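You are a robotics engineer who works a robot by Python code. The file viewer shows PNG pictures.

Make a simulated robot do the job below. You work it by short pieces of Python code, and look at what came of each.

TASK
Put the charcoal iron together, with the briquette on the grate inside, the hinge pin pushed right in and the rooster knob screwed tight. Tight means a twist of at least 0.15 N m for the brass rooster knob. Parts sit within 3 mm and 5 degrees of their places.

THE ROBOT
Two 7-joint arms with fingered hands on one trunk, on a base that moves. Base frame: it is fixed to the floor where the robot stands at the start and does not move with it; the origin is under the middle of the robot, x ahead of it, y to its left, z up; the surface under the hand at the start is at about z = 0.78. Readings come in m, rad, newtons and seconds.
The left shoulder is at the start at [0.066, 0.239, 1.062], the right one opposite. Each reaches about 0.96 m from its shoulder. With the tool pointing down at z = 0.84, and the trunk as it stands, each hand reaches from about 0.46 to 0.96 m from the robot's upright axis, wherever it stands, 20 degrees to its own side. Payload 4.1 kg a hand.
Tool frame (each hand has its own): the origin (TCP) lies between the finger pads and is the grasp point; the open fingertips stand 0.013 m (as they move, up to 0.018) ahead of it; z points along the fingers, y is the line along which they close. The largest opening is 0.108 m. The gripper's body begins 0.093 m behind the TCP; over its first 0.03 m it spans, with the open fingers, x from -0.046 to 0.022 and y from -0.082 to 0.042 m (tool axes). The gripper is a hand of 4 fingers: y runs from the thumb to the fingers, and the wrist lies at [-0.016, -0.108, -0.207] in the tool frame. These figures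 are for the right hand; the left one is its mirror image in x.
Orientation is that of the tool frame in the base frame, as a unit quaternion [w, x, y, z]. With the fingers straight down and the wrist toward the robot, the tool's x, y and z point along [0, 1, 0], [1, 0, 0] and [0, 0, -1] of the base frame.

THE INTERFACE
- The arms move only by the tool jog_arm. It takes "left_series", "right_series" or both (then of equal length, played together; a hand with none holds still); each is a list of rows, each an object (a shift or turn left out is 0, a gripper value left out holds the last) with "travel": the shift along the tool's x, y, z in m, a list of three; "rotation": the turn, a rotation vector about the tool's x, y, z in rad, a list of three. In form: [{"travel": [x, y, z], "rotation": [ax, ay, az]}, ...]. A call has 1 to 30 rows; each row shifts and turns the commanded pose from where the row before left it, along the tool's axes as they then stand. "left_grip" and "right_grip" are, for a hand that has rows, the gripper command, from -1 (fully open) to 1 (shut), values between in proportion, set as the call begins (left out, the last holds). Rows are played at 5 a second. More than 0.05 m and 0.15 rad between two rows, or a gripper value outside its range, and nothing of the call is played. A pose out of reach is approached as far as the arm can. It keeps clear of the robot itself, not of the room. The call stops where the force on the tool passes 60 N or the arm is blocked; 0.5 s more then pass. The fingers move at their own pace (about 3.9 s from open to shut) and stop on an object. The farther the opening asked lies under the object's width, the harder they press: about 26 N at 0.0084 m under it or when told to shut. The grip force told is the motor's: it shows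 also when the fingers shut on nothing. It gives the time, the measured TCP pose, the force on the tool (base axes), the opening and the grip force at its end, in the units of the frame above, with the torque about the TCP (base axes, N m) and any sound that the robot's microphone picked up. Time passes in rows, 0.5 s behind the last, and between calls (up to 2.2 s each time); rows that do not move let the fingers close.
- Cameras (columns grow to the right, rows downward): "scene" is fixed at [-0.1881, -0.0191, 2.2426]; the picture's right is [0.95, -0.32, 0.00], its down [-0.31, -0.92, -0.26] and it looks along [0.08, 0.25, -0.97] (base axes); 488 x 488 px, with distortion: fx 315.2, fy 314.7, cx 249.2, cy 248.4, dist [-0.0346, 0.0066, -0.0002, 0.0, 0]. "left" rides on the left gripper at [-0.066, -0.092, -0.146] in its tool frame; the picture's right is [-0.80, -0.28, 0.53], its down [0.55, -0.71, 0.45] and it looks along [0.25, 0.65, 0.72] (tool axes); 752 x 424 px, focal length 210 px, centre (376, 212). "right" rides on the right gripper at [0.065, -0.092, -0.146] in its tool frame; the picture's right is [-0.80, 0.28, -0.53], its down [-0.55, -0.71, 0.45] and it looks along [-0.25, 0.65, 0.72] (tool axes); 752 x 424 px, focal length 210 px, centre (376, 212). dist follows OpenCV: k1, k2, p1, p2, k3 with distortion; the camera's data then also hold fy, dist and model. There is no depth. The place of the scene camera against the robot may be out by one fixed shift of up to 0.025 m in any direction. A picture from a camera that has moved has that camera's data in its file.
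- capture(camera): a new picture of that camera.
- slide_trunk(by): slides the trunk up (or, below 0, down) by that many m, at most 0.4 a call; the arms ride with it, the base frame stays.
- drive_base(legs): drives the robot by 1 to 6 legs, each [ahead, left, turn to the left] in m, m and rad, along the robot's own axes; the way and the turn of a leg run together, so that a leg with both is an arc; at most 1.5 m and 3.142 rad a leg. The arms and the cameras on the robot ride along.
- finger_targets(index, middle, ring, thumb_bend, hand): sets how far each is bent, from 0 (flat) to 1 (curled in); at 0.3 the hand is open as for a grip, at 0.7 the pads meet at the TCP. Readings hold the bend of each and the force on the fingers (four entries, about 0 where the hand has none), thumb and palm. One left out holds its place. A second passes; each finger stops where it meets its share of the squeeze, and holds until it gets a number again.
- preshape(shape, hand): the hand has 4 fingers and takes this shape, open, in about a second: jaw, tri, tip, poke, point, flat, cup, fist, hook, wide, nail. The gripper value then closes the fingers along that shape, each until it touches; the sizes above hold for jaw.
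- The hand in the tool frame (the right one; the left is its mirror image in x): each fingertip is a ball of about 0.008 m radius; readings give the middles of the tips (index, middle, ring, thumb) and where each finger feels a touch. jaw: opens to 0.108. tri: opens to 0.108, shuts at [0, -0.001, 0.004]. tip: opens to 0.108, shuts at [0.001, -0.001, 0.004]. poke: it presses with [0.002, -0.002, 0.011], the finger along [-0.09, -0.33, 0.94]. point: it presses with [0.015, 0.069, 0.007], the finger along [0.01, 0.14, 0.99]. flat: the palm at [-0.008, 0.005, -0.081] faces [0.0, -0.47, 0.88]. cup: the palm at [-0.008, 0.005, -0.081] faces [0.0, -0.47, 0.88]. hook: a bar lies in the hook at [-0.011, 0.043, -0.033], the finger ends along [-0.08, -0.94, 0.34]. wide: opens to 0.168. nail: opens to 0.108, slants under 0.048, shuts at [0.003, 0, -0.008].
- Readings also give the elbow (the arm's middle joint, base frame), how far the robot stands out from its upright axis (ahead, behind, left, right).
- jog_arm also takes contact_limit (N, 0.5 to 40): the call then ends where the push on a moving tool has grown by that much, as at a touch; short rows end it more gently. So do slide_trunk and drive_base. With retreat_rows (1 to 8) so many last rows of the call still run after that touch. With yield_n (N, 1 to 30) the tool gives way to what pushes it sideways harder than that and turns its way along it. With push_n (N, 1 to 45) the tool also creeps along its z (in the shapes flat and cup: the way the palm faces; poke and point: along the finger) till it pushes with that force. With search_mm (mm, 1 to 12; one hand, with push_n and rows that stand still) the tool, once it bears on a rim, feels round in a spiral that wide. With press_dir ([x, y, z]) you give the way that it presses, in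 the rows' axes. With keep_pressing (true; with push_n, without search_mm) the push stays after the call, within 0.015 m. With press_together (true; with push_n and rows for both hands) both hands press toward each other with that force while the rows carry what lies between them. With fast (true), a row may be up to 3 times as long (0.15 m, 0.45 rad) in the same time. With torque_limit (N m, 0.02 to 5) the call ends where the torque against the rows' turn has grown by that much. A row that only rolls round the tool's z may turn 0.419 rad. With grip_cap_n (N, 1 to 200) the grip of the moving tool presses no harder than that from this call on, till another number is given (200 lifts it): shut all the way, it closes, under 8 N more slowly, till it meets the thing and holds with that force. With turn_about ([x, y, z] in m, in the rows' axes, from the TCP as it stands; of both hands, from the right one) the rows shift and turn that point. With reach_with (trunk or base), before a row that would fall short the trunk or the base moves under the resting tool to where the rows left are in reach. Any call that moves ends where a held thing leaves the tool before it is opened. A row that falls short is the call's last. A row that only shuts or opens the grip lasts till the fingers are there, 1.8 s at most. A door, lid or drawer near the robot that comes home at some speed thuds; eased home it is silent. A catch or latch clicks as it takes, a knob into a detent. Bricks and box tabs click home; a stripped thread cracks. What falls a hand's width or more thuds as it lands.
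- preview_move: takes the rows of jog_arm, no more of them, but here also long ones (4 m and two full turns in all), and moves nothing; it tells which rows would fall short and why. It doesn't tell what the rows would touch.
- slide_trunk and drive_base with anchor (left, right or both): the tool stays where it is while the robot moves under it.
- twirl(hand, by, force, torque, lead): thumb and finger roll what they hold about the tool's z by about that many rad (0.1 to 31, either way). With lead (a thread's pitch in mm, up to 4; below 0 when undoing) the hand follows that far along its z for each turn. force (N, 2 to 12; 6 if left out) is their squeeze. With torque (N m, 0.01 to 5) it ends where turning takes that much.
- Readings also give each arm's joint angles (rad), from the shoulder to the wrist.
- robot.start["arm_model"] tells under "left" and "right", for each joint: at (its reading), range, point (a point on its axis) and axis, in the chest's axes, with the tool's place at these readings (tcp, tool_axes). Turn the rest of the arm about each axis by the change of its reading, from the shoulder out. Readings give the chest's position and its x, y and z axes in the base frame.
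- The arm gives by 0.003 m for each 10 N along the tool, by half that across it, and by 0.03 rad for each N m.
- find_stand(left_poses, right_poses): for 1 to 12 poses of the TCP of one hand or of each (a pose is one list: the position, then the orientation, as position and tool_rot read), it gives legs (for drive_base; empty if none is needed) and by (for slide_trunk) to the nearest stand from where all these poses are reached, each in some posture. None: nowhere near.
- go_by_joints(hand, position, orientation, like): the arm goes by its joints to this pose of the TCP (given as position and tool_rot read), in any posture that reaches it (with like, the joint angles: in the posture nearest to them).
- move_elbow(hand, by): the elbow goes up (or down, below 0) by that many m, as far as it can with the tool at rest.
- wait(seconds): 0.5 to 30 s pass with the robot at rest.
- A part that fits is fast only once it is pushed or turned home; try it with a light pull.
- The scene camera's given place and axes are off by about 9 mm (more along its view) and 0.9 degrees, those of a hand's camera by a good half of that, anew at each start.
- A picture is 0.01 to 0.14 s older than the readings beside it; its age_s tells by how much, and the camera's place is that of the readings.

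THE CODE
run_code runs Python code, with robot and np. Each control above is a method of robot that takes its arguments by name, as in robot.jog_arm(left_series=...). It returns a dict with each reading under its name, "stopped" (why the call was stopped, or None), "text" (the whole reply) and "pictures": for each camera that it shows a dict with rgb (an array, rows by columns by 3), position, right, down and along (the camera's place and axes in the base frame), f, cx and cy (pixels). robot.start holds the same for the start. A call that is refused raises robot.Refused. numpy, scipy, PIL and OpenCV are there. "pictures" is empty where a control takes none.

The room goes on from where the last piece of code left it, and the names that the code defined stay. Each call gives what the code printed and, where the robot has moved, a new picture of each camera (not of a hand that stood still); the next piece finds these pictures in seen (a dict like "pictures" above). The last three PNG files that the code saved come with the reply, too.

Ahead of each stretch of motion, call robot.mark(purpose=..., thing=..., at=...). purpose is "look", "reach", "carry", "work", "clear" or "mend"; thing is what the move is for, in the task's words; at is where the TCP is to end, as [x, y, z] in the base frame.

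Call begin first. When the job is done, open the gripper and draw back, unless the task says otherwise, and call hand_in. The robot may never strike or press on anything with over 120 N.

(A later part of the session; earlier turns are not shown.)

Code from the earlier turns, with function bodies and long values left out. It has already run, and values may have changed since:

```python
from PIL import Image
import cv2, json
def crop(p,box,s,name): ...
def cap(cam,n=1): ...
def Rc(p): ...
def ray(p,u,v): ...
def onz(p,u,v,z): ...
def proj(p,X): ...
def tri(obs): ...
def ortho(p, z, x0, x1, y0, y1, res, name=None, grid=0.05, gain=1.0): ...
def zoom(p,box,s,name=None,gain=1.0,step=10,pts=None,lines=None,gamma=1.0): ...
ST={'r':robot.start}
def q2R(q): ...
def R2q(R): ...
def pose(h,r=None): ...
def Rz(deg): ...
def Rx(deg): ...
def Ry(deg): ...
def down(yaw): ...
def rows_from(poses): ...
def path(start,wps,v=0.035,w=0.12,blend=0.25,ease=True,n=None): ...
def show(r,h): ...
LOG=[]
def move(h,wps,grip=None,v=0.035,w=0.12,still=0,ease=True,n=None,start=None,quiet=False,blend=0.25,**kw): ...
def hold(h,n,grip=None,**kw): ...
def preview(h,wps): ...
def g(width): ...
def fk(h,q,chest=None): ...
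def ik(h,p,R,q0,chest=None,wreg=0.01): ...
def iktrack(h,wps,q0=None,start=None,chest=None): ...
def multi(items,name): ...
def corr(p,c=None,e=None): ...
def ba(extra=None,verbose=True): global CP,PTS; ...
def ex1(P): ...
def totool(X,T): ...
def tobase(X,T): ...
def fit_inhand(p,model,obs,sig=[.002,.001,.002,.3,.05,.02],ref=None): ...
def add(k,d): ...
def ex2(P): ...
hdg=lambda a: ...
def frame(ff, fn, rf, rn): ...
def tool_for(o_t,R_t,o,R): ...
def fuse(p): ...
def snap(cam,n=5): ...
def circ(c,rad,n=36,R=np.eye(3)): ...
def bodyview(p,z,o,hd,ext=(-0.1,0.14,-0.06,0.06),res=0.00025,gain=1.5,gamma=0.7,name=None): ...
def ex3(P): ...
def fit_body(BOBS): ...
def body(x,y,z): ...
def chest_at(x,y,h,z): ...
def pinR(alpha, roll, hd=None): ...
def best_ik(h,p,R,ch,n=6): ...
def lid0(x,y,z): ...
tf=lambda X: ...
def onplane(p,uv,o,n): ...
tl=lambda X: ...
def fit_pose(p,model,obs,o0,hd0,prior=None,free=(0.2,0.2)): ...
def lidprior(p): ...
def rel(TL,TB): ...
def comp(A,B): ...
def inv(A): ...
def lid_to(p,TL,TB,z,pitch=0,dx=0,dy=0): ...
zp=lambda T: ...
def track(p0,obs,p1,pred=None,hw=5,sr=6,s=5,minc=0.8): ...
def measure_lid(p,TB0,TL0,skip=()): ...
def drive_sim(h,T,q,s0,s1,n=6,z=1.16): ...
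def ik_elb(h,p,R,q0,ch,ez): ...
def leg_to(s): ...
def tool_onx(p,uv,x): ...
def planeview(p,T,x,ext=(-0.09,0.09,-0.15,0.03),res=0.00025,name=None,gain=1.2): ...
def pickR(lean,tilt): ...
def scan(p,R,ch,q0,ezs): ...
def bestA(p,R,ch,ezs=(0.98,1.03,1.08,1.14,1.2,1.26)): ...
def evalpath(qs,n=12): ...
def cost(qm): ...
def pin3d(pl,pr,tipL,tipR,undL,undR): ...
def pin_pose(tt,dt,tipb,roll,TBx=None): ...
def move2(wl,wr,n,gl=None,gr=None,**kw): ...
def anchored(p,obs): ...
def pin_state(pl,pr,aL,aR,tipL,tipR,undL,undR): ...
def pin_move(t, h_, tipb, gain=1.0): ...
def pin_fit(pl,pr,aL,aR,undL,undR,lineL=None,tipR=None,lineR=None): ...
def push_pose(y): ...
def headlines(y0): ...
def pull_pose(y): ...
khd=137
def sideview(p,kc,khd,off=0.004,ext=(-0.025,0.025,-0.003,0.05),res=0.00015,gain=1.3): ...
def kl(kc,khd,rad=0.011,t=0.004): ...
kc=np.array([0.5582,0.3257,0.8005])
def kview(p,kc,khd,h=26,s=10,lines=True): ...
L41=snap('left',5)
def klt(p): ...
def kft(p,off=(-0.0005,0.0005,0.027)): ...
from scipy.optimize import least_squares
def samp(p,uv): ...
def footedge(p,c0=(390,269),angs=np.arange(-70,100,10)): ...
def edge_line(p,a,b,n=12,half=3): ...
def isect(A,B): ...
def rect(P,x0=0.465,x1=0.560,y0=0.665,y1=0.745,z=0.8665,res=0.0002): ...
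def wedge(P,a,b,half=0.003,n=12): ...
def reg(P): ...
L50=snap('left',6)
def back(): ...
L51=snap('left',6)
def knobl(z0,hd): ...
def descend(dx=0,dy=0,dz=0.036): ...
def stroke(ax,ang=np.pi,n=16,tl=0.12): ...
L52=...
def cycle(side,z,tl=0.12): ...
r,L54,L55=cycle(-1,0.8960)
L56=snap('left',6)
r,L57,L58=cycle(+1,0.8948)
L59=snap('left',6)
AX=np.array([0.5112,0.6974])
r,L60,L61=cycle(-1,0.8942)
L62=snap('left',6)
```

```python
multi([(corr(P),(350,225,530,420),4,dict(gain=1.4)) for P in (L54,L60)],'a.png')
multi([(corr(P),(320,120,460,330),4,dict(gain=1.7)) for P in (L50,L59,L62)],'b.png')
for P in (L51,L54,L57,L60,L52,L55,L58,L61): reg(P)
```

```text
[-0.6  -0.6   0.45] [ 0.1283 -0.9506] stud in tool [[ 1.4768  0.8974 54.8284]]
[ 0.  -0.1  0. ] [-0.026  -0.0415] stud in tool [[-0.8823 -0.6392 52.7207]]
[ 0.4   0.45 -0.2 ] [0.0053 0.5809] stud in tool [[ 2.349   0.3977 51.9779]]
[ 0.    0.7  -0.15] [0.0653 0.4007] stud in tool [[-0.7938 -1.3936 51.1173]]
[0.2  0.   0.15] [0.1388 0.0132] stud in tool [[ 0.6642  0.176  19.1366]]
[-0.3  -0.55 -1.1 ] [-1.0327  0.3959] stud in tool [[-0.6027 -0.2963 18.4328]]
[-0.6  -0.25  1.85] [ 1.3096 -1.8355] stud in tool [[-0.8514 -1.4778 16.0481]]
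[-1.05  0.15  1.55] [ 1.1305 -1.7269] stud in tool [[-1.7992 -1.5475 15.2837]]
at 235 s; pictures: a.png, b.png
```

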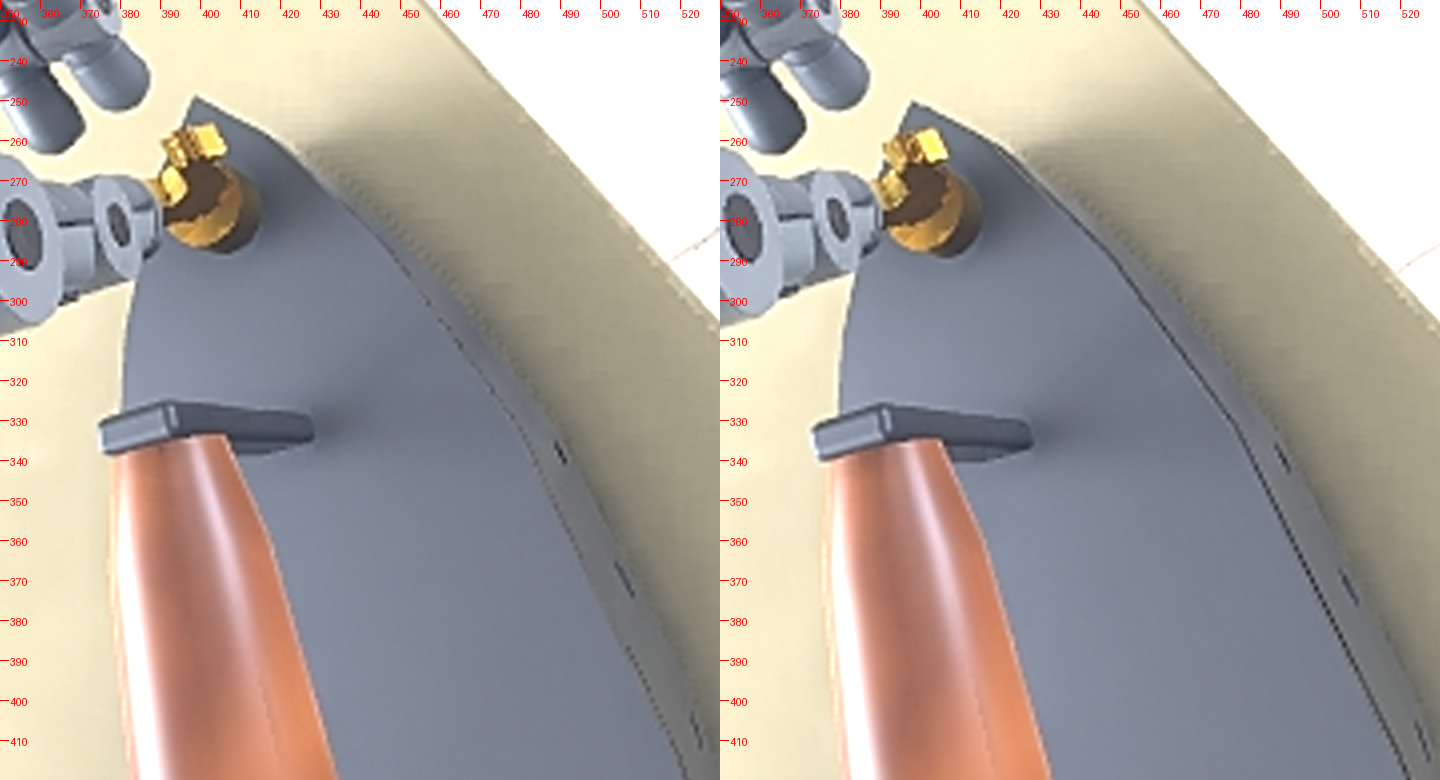

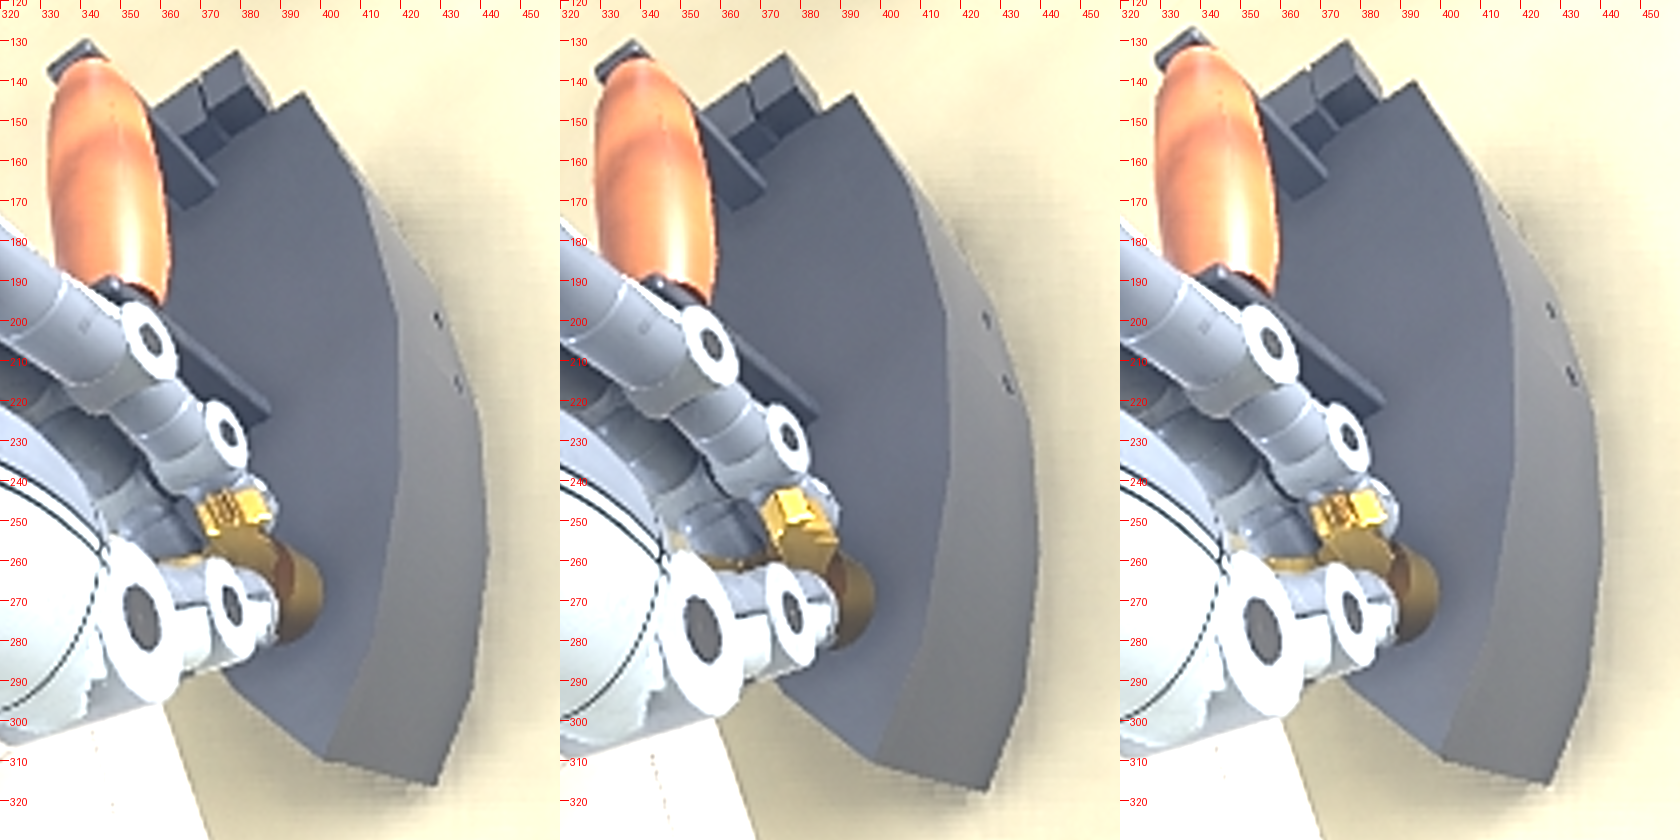

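```python
AX=np.array([0.5110,0.6974])
r,L63,L64=cycle(+1,0.8932)
L65=snap('left',6)
multi([(corr(P),(350,220,430,300),6,dict(gain=1.3)) for P in (L63,L64,L65) if P],'a.png'); print(L64['tool'][0],L65['tool'][0])
```

```text
t 239.5 stopped: None
 pos [0.513  0.6982 0.9276] y [-0.2927  0.9562 -0.0009] z [ 0.0059  0.0009 -1.    ]
 F [-0.7, -0.6, -0.7] T [0.01, 0.03, 0.02] w 0.0116 gf 0.1 ff [0.1, 0.1, 0.1, 0.0, 0.1, 0.1]
 q [1.667, 0.579, -1.719, 1.546, 1.342, -1.662, 2.48] tips [[-0.0091, 0.0144, 0.0045], [0.0102, 0.0144, 0.0048], [0.026, -0.0069, -0.0596], [0.0, -0.0157, 0.0024]]
  left joints allow a turn about the tool's z of : [1.92, -1.222]
t 241.5 stopped: None
 pos [0.5132 0.6982 0.8932] y [-0.2908  0.9568  0.0015] z [-0.0099 -0.0015 -0.9999]
 F [0.2, 0.8, 0.5] T [0.0, 0.01, 0.0] w 0.0116 gf 0.0 ff [0.0, 0.0, 0.0, 0.0, 0.0, 0.0]
 q [1.627, 0.546, -1.756, 1.51, 1.323, -1.625, 2.484] tips [[-0.0091, 0.0144, 0.0045], [0.0102, 0.0144, 0.0048], [0.026, -0.0069, -0.0596], [0.0, -0.0157, 0.0024]]
  left joints allow a turn about the tool's z of : [1.92, -1.047]
t 242.8 stopped: None
 pos [0.5131 0.6979 0.893 ] y [-0.2889  0.9573  0.0012] z [-0.0079 -0.0012 -1.    ]
 F [-0.7, -1.7, 0.6] T [0.0, 0.01, -0.03] w 0.006 gf 15.3 ff [6.2, 5.5, 0.1, 0.0, 12.0, 0.0]
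 q [1.627, 0.546, -1.756, 1.511, 1.323, -1.623, 2.484] tips [[-0.0092, 0.0096, 0.0041], [0.0103, 0.009, 0.0038], [0.0264, -0.0073, -0.0651], [-0.0014, -0.0101, 0.003]]
  left_mean force : [-0.27, 0.2, 0.03]
  left_touch : [[-0.0085, 0.0038, 0.0044], [0.0091, 0.003, 0.0035], None, [-0.0004, -0.0044, 0.0022]]
  right_mean force : [-0.15, 0.13, -0.34]
  left joints allow a turn about the tool's z of : [1.92, -1.047]
t 246.5 stopped: None
 pos [0.5103 0.6976 0.8925] y [ 0.2889 -0.9573  0.0068] z [ 0.0068 -0.0051 -1.    ]
 F [-1.5, 0.0, 2.6] T [-0.03, 0.04, 0.04] w 0.0055 gf 14.5 ff [7.2, 5.7, 0.0, 0.1, 13.0, 0.1]
 q [1.408, 0.641, -1.278, 1.011, 2.197, -1.367, -1.419] tips [[-0.0092, 0.0096, 0.0041], [0.0101, 0.0073, 0.0031], [0.0268, -0.0037, -0.0707], [-0.0014, -0.0101, 0.003]]
  left_touch : [[-0.0085, 0.0048, 0.0043], [0.0093, 0.0022, 0.0032], None, [0.0002, -0.0036, 0.0028]]
  left joints allow a turn about the tool's z of : [0.349, -0.873]
 hdg -73.20584274374244
[0.5118 0.6965 0.8928] [0.5106 0.6977 0.8924]
at 246 s; pictures: scene, left, a.png
```

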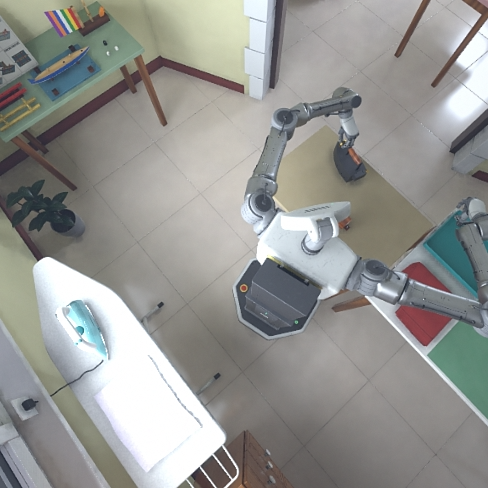

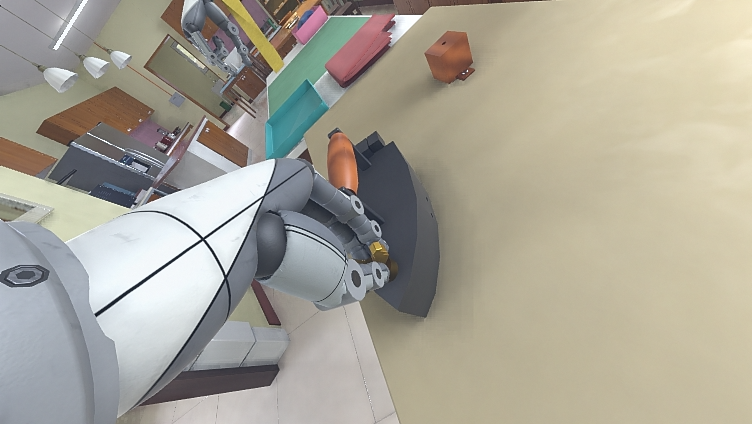

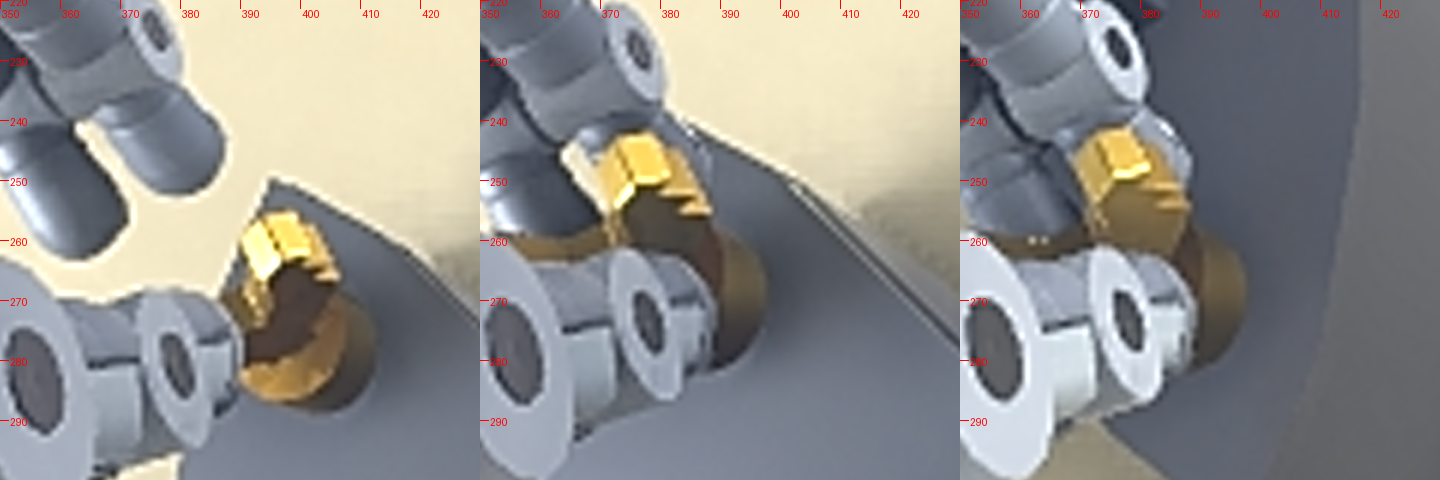

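```python
multi([(corr(P),(350,225,540,424),3,dict(gain=1.4)) for P in (L52,L61,L64)],'a.png')
# rectify on the plane of the bird's top and on the lid, and compare
def rect2(P,z,c0,half=0.035,res=0.00015):
    X,Y=np.meshgrid(np.arange(c0[0]-half,c0[0]+half,res),np.arange(c0[1]+half,c0[1]-half,-res)); W=np.stack([X.ravel(),Y.ravel(),np.full(X.size,z)],1)
    uv=proj(corr(P),W).reshape(*X.shape,2).astype(np.float32)
    return cv2.remap(P.get('flt',P['rgb']).astype(np.float32),uv[...,0],uv[...,1],cv2.INTER_CUBIC)
def shift(A,B,mask):
    w=np.eye(2,3,dtype=np.float32)
    cc,w=cv2.findTransformECC(A.astype(np.float32),B.astype(np.float32),w,cv2.MOTION_TRANSLATION,(3,200,1e-6),mask,5); return w[:,2],cc
def ym(I): return np.clip((I[...,0]-I[...,2]+12)/25,0,1)
for P0,Ps in ((L51,(L57,L63)),(L54,(L60,))):
  for P in Ps:
    A=rect2(P0,0.885,AX);B=rect2(P,0.885,AX); n=A.shape[0]
    m=np.zeros(A.shape[:2],np.uint8); m[n//2-40:n//2+130,n//2+10:n//2+150]=1
    sk,cc=shift(ym(A),ym(B),m)
    d0=reg(P0); d1=reg(P)
    dk=np.array([sk[0],-sk[1]])*0.15
    o=corr(P)['position']; par=(AX-o[:2])/(o[2]-0.885)
    print('knob shift mm',dk,cc,'lid shift',(d1-d0)*1000,'par',par,'descent',(dk-(d1-d0)*1000)@par/(par@par))
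Image.fromarray(np.clip(np.hstack([rect2(P,0.885,AX) for P in (L51,L57,L63)])*1.3,0,255).astype(np.uint8)).save('b.png')
```

```text
[-0.6  -0.6   0.45] [ 0.1283 -0.9506] stud in tool [[ 1.4768  0.8974 54.8284]]
[ 0.4   0.45 -0.2 ] [0.0053 0.5809] stud in tool [[ 2.349   0.3977 51.9779]]
knob shift mm [1.2634 1.2077] 0.9988075517005999 lid shift [-0.123   1.5315] par [-0.4841  0.3203] descent -2.2998196664558876
[-0.6  -0.6   0.45] [ 0.1283 -0.9506] stud in tool [[ 1.4768  0.8974 54.8284]]
[ 0.1  0.9 -0.2] [0.0894 0.5822] stud in tool [[ 1.5172  0.2587 49.8672]]
knob shift mm [1.8262 0.4837] 0.9968594191435823 lid shift [-0.0389  1.5328] par [-0.4915  0.33  ] descent -3.6035222865700955
[ 0.  -0.1  0. ] [-0.026  -0.0415] stud in tool [[-0.8823 -0.6392 52.7207]]
[ 0.    0.7  -0.15] [0.0653 0.4007] stud in tool [[-0.7938 -1.3936 51.1173]]
knob shift mm [ 0.7278 -0.4417] 0.9983898694906629 lid shift [0.0913 0.4421] par [-0.4741  0.3245] descent -1.7830806410515472
at 246 s; pictures: a.png, b.png
```

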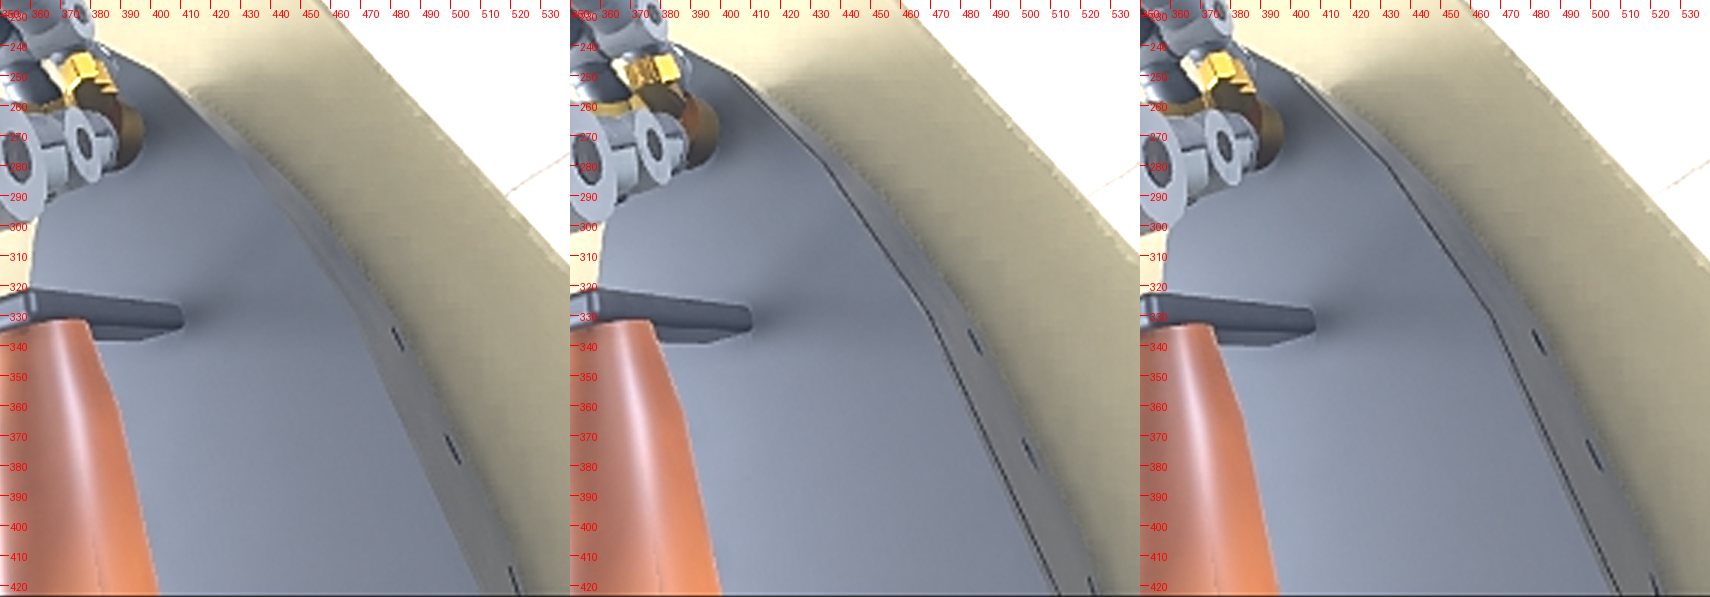

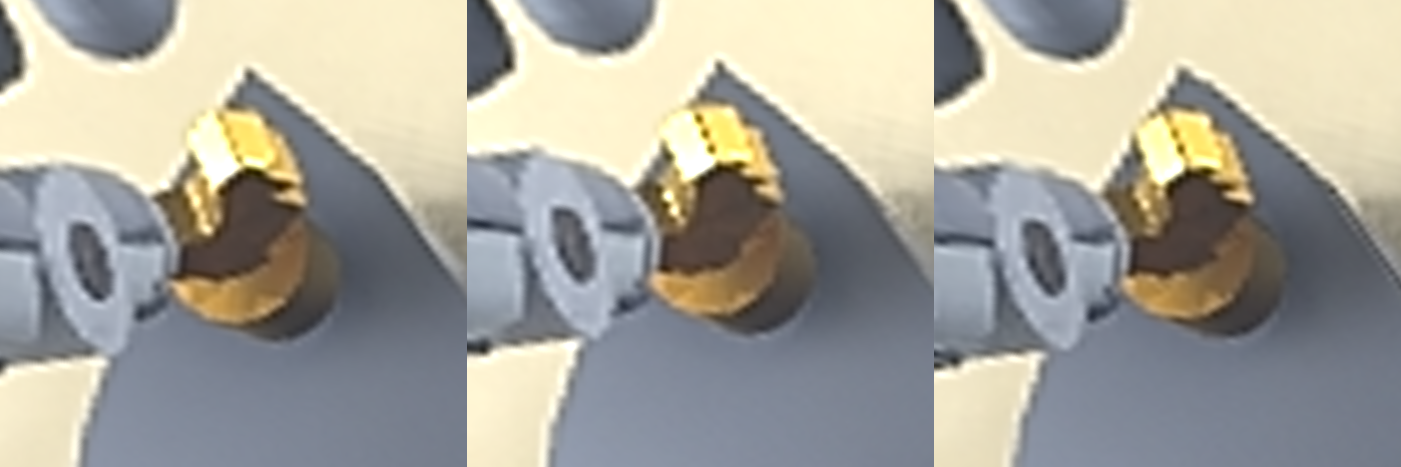

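```python
r,L66,L67=cycle(-1,0.8925)
L68=snap('left',6)
multi([(corr(P),(350,220,430,300),6,dict(gain=1.3)) for P in (L66,L67,L68) if P],'a.png'); print(L67['tool'][0],L68['tool'][0])
```

```text
t 250.7 stopped: None
 pos [0.5106 0.6982 0.9274] y [-0.2889  0.9573 -0.0043] z [ 0.0026 -0.0037 -1.    ]
 F [-0.6, -0.5, -0.5] T [0.03, 0.0, 0.0] w 0.0139 gf 0.1 ff [0.0, 0.0, 0.0, 0.1, 0.1, 0.1]
 q [1.653, 0.586, -1.703, 1.55, 1.33, -1.672, 2.47] tips [[-0.0098, 0.0141, 0.0035], [0.01, 0.0132, 0.0042], [0.0278, -0.007, -0.0593], [0.0007, -0.0149, 0.0027]]
  left joints allow a turn about the tool's z of : [1.92, -1.222]
t 252.8 stopped: None
 pos [0.5093 0.6963 0.8924] y [-0.2946  0.9556  0.0003] z [-0.002  -0.0003 -1.    ]
 F [0.6, 0.7, -0.1] T [-0.03, -0.04, 0.02] w 0.0139 gf 0.0 ff [0.1, 0.0, 0.1, 0.1, 0.1, 0.0]
 q [1.616, 0.553, -1.74, 1.525, 1.307, -1.635, 2.498] tips [[-0.0098, 0.0141, 0.0035], [0.01, 0.0132, 0.0042], [0.0278, -0.007, -0.0593], [0.0007, -0.0149, 0.0027]]
  left joints allow a turn about the tool's z of : [1.92, -1.222]
t 254.1 stopped: None
 pos [0.5101 0.6976 0.8903] y [-0.2946  0.9556  0.0003] z [-0.002  -0.0003 -1.    ]
 F [-0.3, -0.6, 0.1] T [0.05, 0.0, -0.04] w 0.0059 gf 14.8 ff [6.5, 6.0, 0.1, 0.0, 12.7, 0.0]
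 q [1.616, 0.553, -1.74, 1.524, 1.307, -1.635, 2.496] tips [[-0.0087, 0.0103, 0.0043], [0.01, 0.0091, 0.0025], [0.0268, -0.0071, -0.0645], [-0.0013, -0.0091, 0.0027]]
  left_mean force : [-0.15, 0.26, 0.49]
  left_touch : [[-0.0106, 0.0054, 0.0038], [0.0088, 0.0039, 0.003], None, [-0.0004, -0.0035, 0.0043]]
  right_mean force : [-0.19, -0.1, 0.17]
  left joints allow a turn about the tool's z of : [1.92, -1.222]
t 256.2 stopped: stopped in row 8 (left hand): the torque grew by the amount asked; the commanded pose is now the measured one
 pos [0.5112 0.6973 0.8911] y [0.8485 0.5291 0.0002] z [-0.0084  0.0138 -0.9999]
 F [0.0, 1.0, -0.5] T [0.03, -0.01, 0.08] w 0.0062 gf 14.8 ff [9.9, 5.2, 0.1, 0.0, 15.0, 0.0]
 q [1.543, 0.878, -1.794, 1.822, 0.827, -0.894, 1.525] tips [[-0.0094, 0.0122, 0.0035], [0.0105, 0.0077, 0.003], [0.0278, -0.0048, -0.0712], [-0.0013, -0.0091, 0.0027]]
  left_touch : [[-0.0104, 0.0069, 0.0039], [0.0081, 0.0024, 0.0034], None, [0.0021, -0.0044, 0.0033]]
  left joints allow a turn about the tool's z of : [0.524, -2.443]
  stopped in row 8 (left hand) : the torque grew by the amount asked; the commanded pose is now the measured one
 hdg 31.946373993373815
[0.5101 0.6971 0.8909] [0.5103 0.6979 0.8909]
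at 256 s; pictures: scene, left, a.png
```

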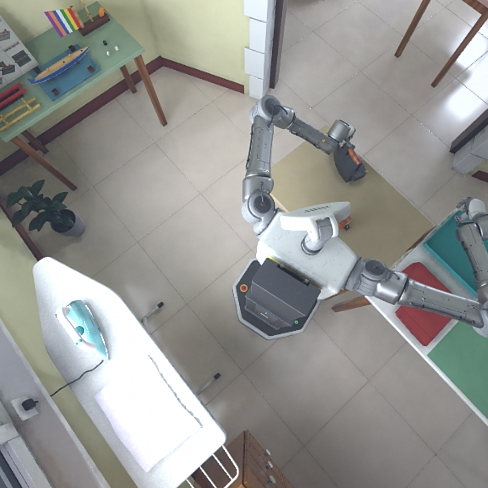

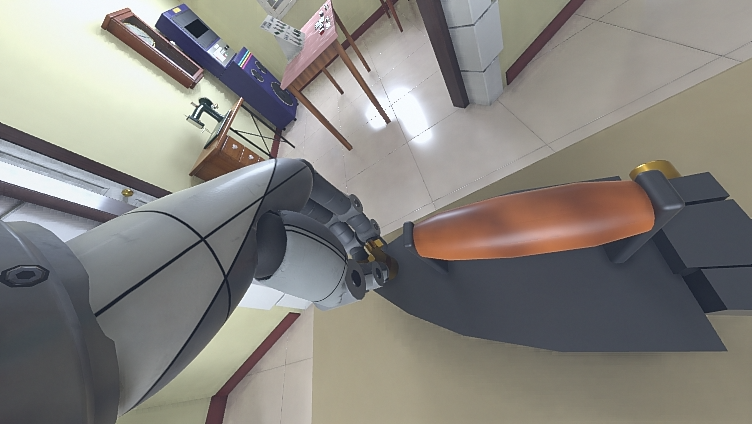

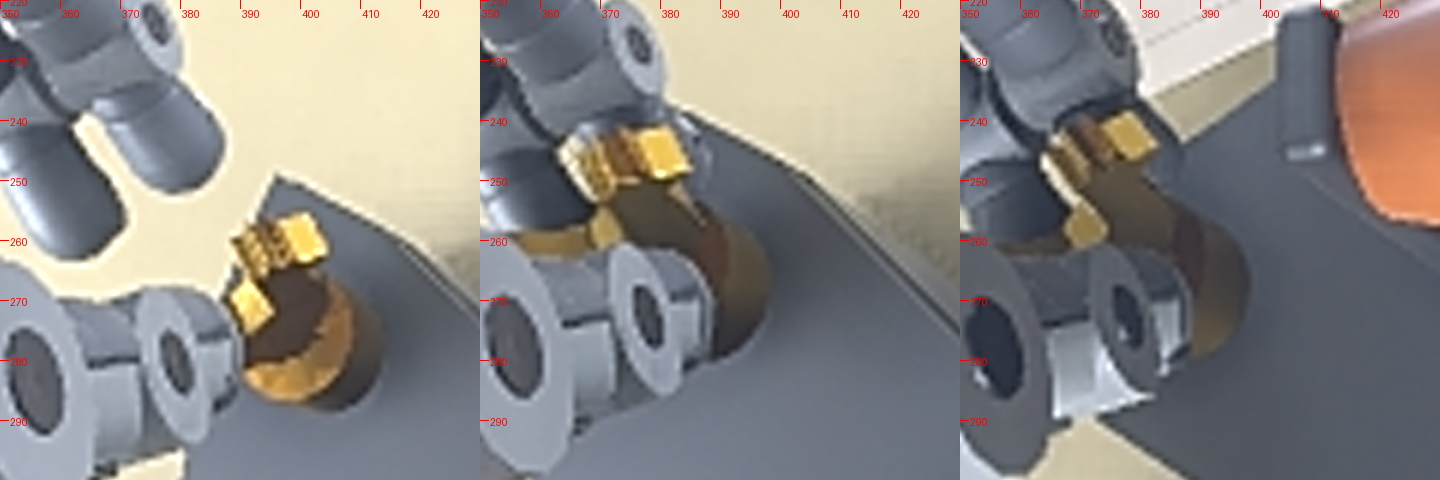

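```python
robot.mark(purpose='work',thing='rooster knob',at=[0.511,0.6975,0.891])
rows=[{'travel':[0,0,0]}]+[{'rotation':[0,0,0.04]}]*12
r=robot.jog_arm(left_series=rows,left_grip=1.0,grip_cap_n=200,torque_limit=0.18,turn_about=[0.0,0.0,0.0]); ST['r']=r; LOG.append(r); show(r,'left'); print(' hdg',hdg(pose('left')[1][:,1]))
L69=snap('left',6)
multi([(corr(P),(350,220,430,300),6,dict(gain=1.5)) for P in (L68,L69) if P],'a.png')
```

```text
t 258.8 stopped: stopped in row 7 (left hand): the torque grew by the amount asked; the commanded pose is now the measured one
 pos [0.5107 0.6969 0.891 ] y [0.925  0.38   0.0016] z [-0.0044  0.015  -0.9999]
 F [0.9, -1.1, 0.2] T [0.05, 0.04, 0.11] w 0.0028 gf 26.1 ff [12.5, 15.7, 0.0, 0.1, 26.6, 0.0]
 q [1.566, 0.904, -1.829, 1.813, 0.857, -0.752, 1.365] tips [[-0.0122, 0.0124, 0.0051], [0.0084, 0.0066, 0.0034], [0.0278, -0.0048, -0.0712], [-0.0013, -0.0091, 0.0027]]
  left_touch : [[-0.0106, 0.0091, 0.0026], [0.0067, 0.0024, 0.0043], None, [0.001, -0.0035, 0.0033]]
  left joints allow a turn about the tool's z of : [0.524, -2.618]
  stopped in row 7 (left hand) : the torque grew by the amount asked; the commanded pose is now the measured one
 hdg 22.333219850418736
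at 259 s; pictures: scene, left, a.png
```

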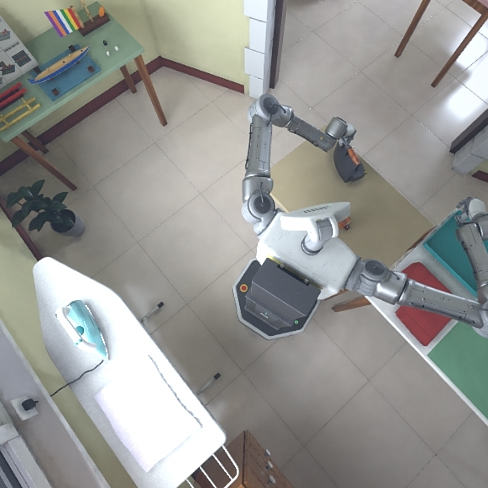

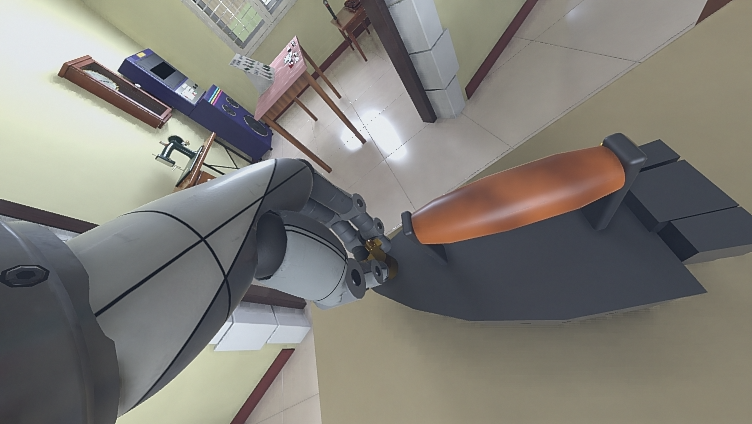

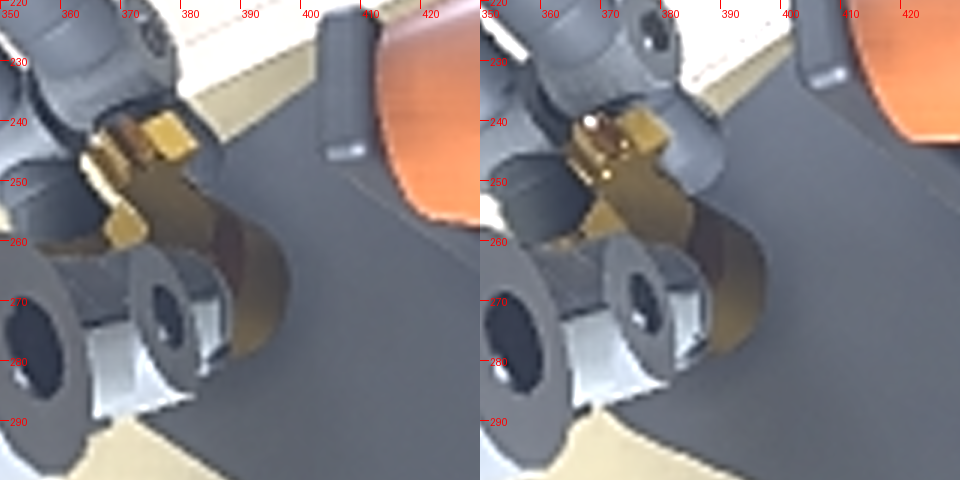

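```python
c=corr(L69); T=L69['tool']; print(T[0],hdg(T[1][:,1]))
def ext(xy):
    uv=proj(c,circ(np.array([xy[0],xy[1],0.8665]),0.011)); return np.array([uv[:,0].max(),uv[:,1].max()])
f=least_squares(lambda x:ext(x/1000)-[397.6,279.2],AX*1000); A2=f.x/1000; print(A2,totool([*A2,0.8665],T)*1000)
its=[(c,(345,225,410,295),8,dict(gain=1.8))]
for hd in (-58,-48):
    its.append((c,(345,225,410,295),8,dict(gain=1.8,lines=kl(np.array([*A2,0.8665]),hd+180))))
multi(its,'a.png')
c6=corr(L66)
multi([(c6,(365,240,425,300),9,dict(gain=1.3)),(c6,(365,240,425,300),9,dict(gain=1.3,lines=kl(np.array([*A2,0.8665]),197)))],'b.png')
print([ (k,v) for k,v in robot.capture(camera='left').items() if k not in ('pictures','text')])
c1=corr(L41); u,v=proj(c1,kc+[0,0,0.02])[0]; u=int(u);v=int(v)
multi([(c1,(u-30,v-30,u+30,v+30),9,dict(gain=1.2)),(c1,(u-30,v-30,u+30,v+30),9,dict(gain=1.2,lines=kl(kc,khd)))],'c.png')
```

```text
[0.5099 0.6964 0.891 ] 22.289352613116627
[0.5116 0.697 ] [[-0.4793  1.7718 24.4759]]
[('stopped', None), ('taken', '')]
at 259 s; pictures: a.png, b.png, c.png
```

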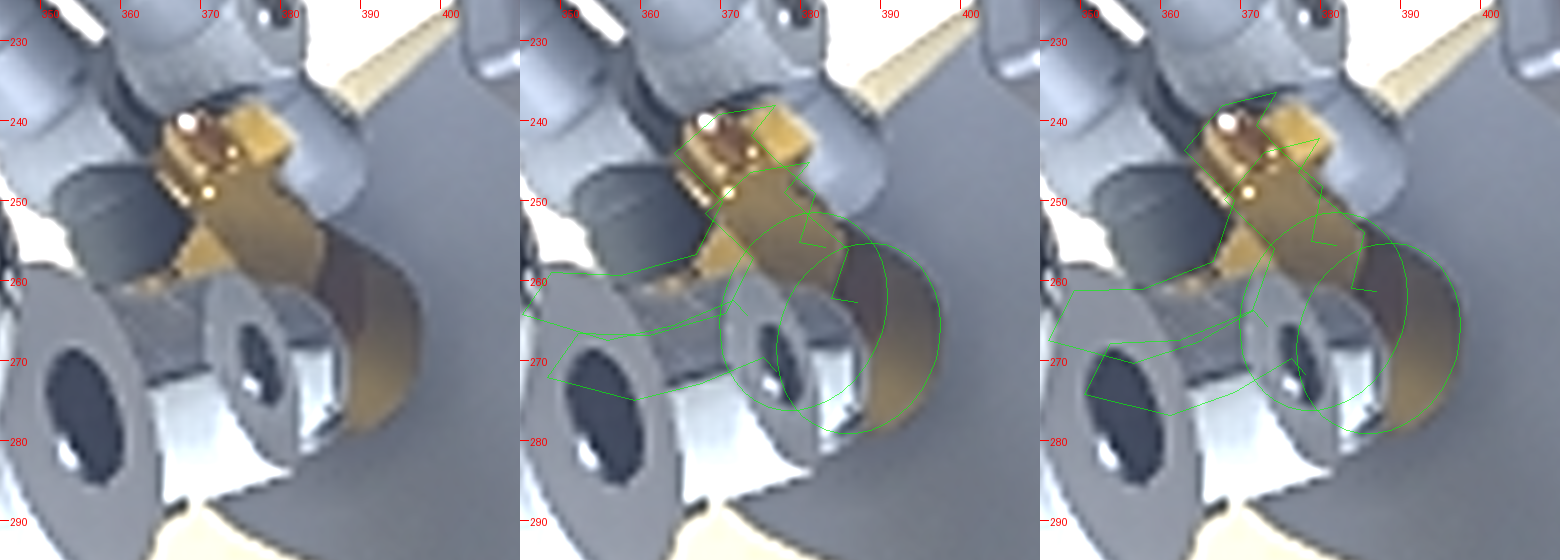

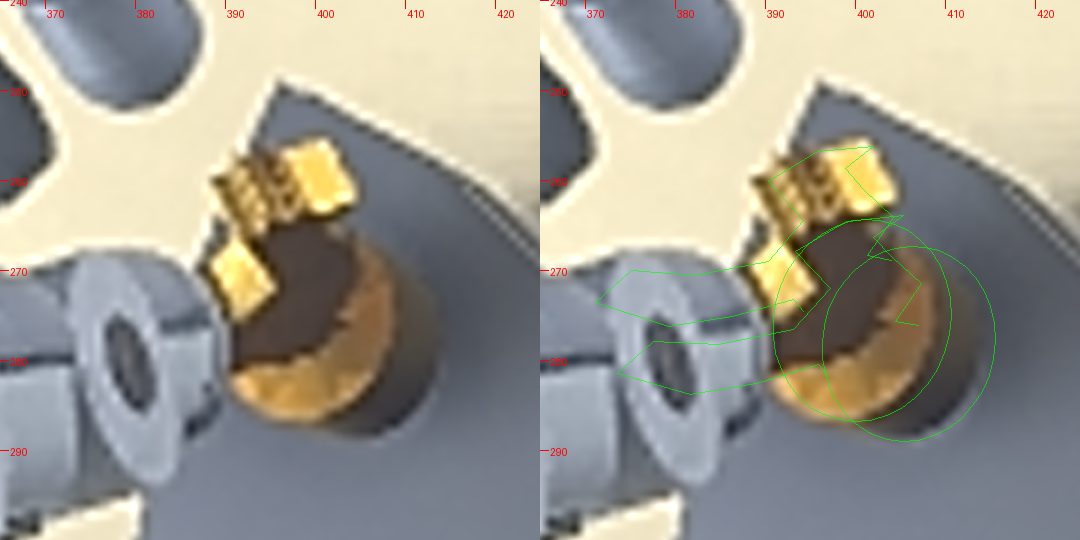

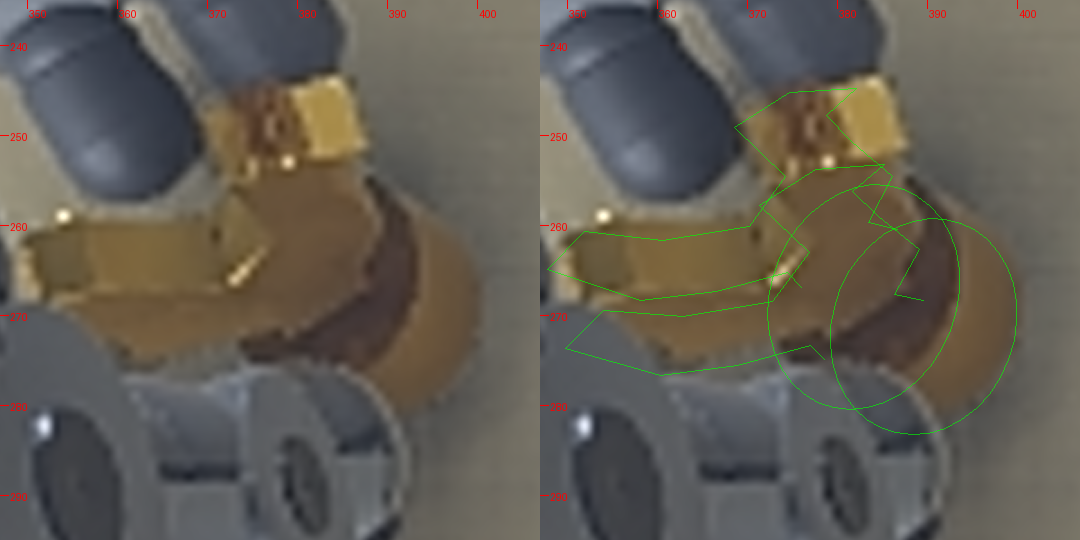

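```python
Rn=down(34); tgt=np.array([*A2,0.8937])+0.0017*down(44)[:,0]+0.005*Rn[:,0]
print(tgt,totool(tgt,L69['tool'])*1000, ST['r']['left_bend'])
robot.mark(purpose='reach',thing='rooster knob',at=[float(v) for v in tgt])
rows=[{'travel':[0,0,0]}]+rows_from(path(L69['tool'],[(tgt,Rn)],n=3))
r=robot.jog_arm(left_series=rows,left_grip=float(g(0.015))); ST['r']=r; LOG.append(r); show(r,'left'); print(r['left_bend'])
L70=snap('left',6); c=corr(L70)
print(totool([*A2,0.8665],L70['tool'])*1000)
multi([(c,(345,225,415,295),9,dict(gain=1.8)),(c,(345,225,415,295),9,dict(gain=1.8,lines=kl(np.array([*A2,0.8665]),-46+180)))],'a.png')
```

```text
[0.5076 0.7024 0.8937] [[ 6.3938  0.1624 -2.6283]] [0.65, 0.7, 1.0, 0.69]
t 260.9 stopped: None
 pos [0.5081 0.7046 0.8935] y [ 0.8295  0.5585 -0.0018] z [-0.0009 -0.0018 -1.    ]
 F [0.0, -0.5, 0.2] T [-0.01, 0.0, -0.01] w 0.0174 gf 0.0 ff [0.0, 0.0, 0.0, 0.0, 0.1, 0.0]
 q [1.553, 0.89, -1.794, 1.82, 0.846, -0.895, 1.543] tips [[-0.0099, 0.0152, 0.0038], [0.0089, 0.0166, 0.0039], [0.0271, -0.0068, -0.0602], [-0.0002, -0.0157, 0.0029]]
  left joints allow a turn about the tool's z of : [0.698, -2.443]
[0.64, 0.65, 0.95, 0.63]
[[-8.3093 -1.1027 27.5098]]
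at 261 s; pictures: scene, left, a.png
```

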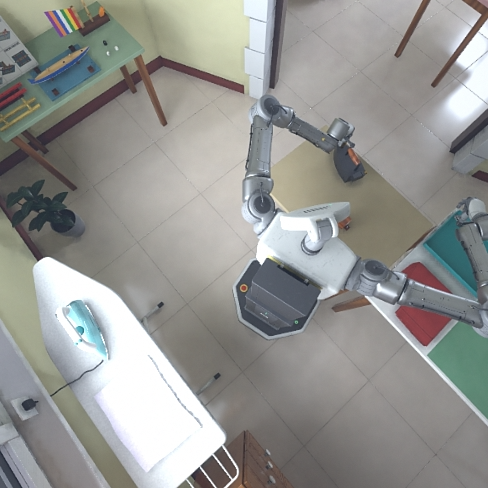

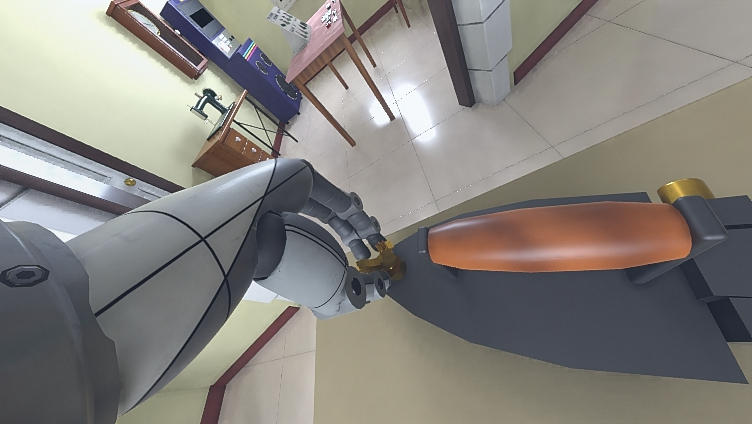

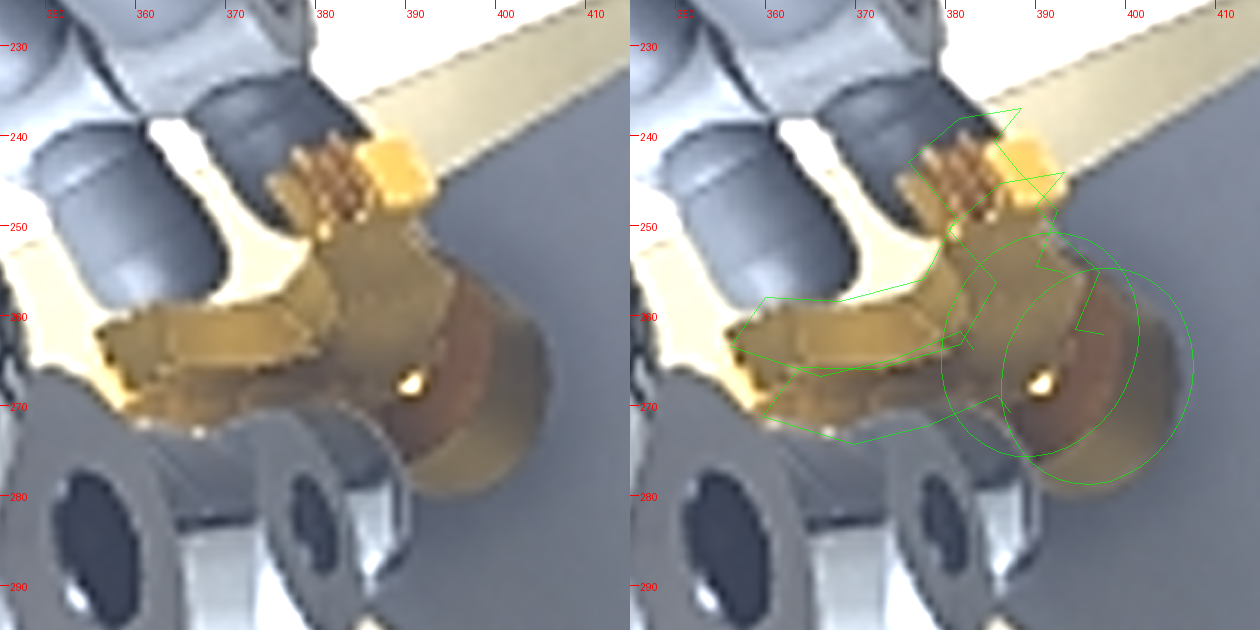

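```python
robot.mark(purpose='work',thing='rooster knob',at=[0.5085,0.704,0.8935])
r=robot.finger_targets(index=0.8,thumb_bend=0.8,hand='left'); ST['r']=r; LOG.append(r); show(r,'left'); print(r['left_bend'])
L71=snap('left',6); c=corr(L71)
multi([(corr(L70),(345,225,415,295),9,dict(gain=1.8)),(c,(345,225,415,295),9,dict(gain=1.8))],'a.png')
```

```text
t 261.8 stopped: None
 pos [0.5078 0.7037 0.8932] y [0.8295 0.5585 0.    ] z [ 0.  0. -1.]
 F [-1.5, -2.7, 0.9] T [0.05, -0.06, 0.07] w 0.0056 gf 14.8 ff [14.0, 0.0, 0.0, 0.0, 16.5, 0.0]
 q [1.552, 0.89, -1.794, 1.822, 0.843, -0.899, 1.548] tips [[-0.0091, 0.0115, 0.0037], [0.0095, 0.0163, 0.0057], [0.0271, -0.0068, -0.0602], [-0.0005, -0.007, 0.0023]]
  left_mean force : [-1.9, -0.98, -0.06]
  left_touch : [[-0.0099, 0.0074, 0.0042], None, None, [-0.0011, -0.0002, 0.0023]]
  right_mean force : [0.03, 0.38, 0.03]
[0.67, 0.64, 0.95, 0.69]
at 262 s; pictures: scene, left, a.png
```

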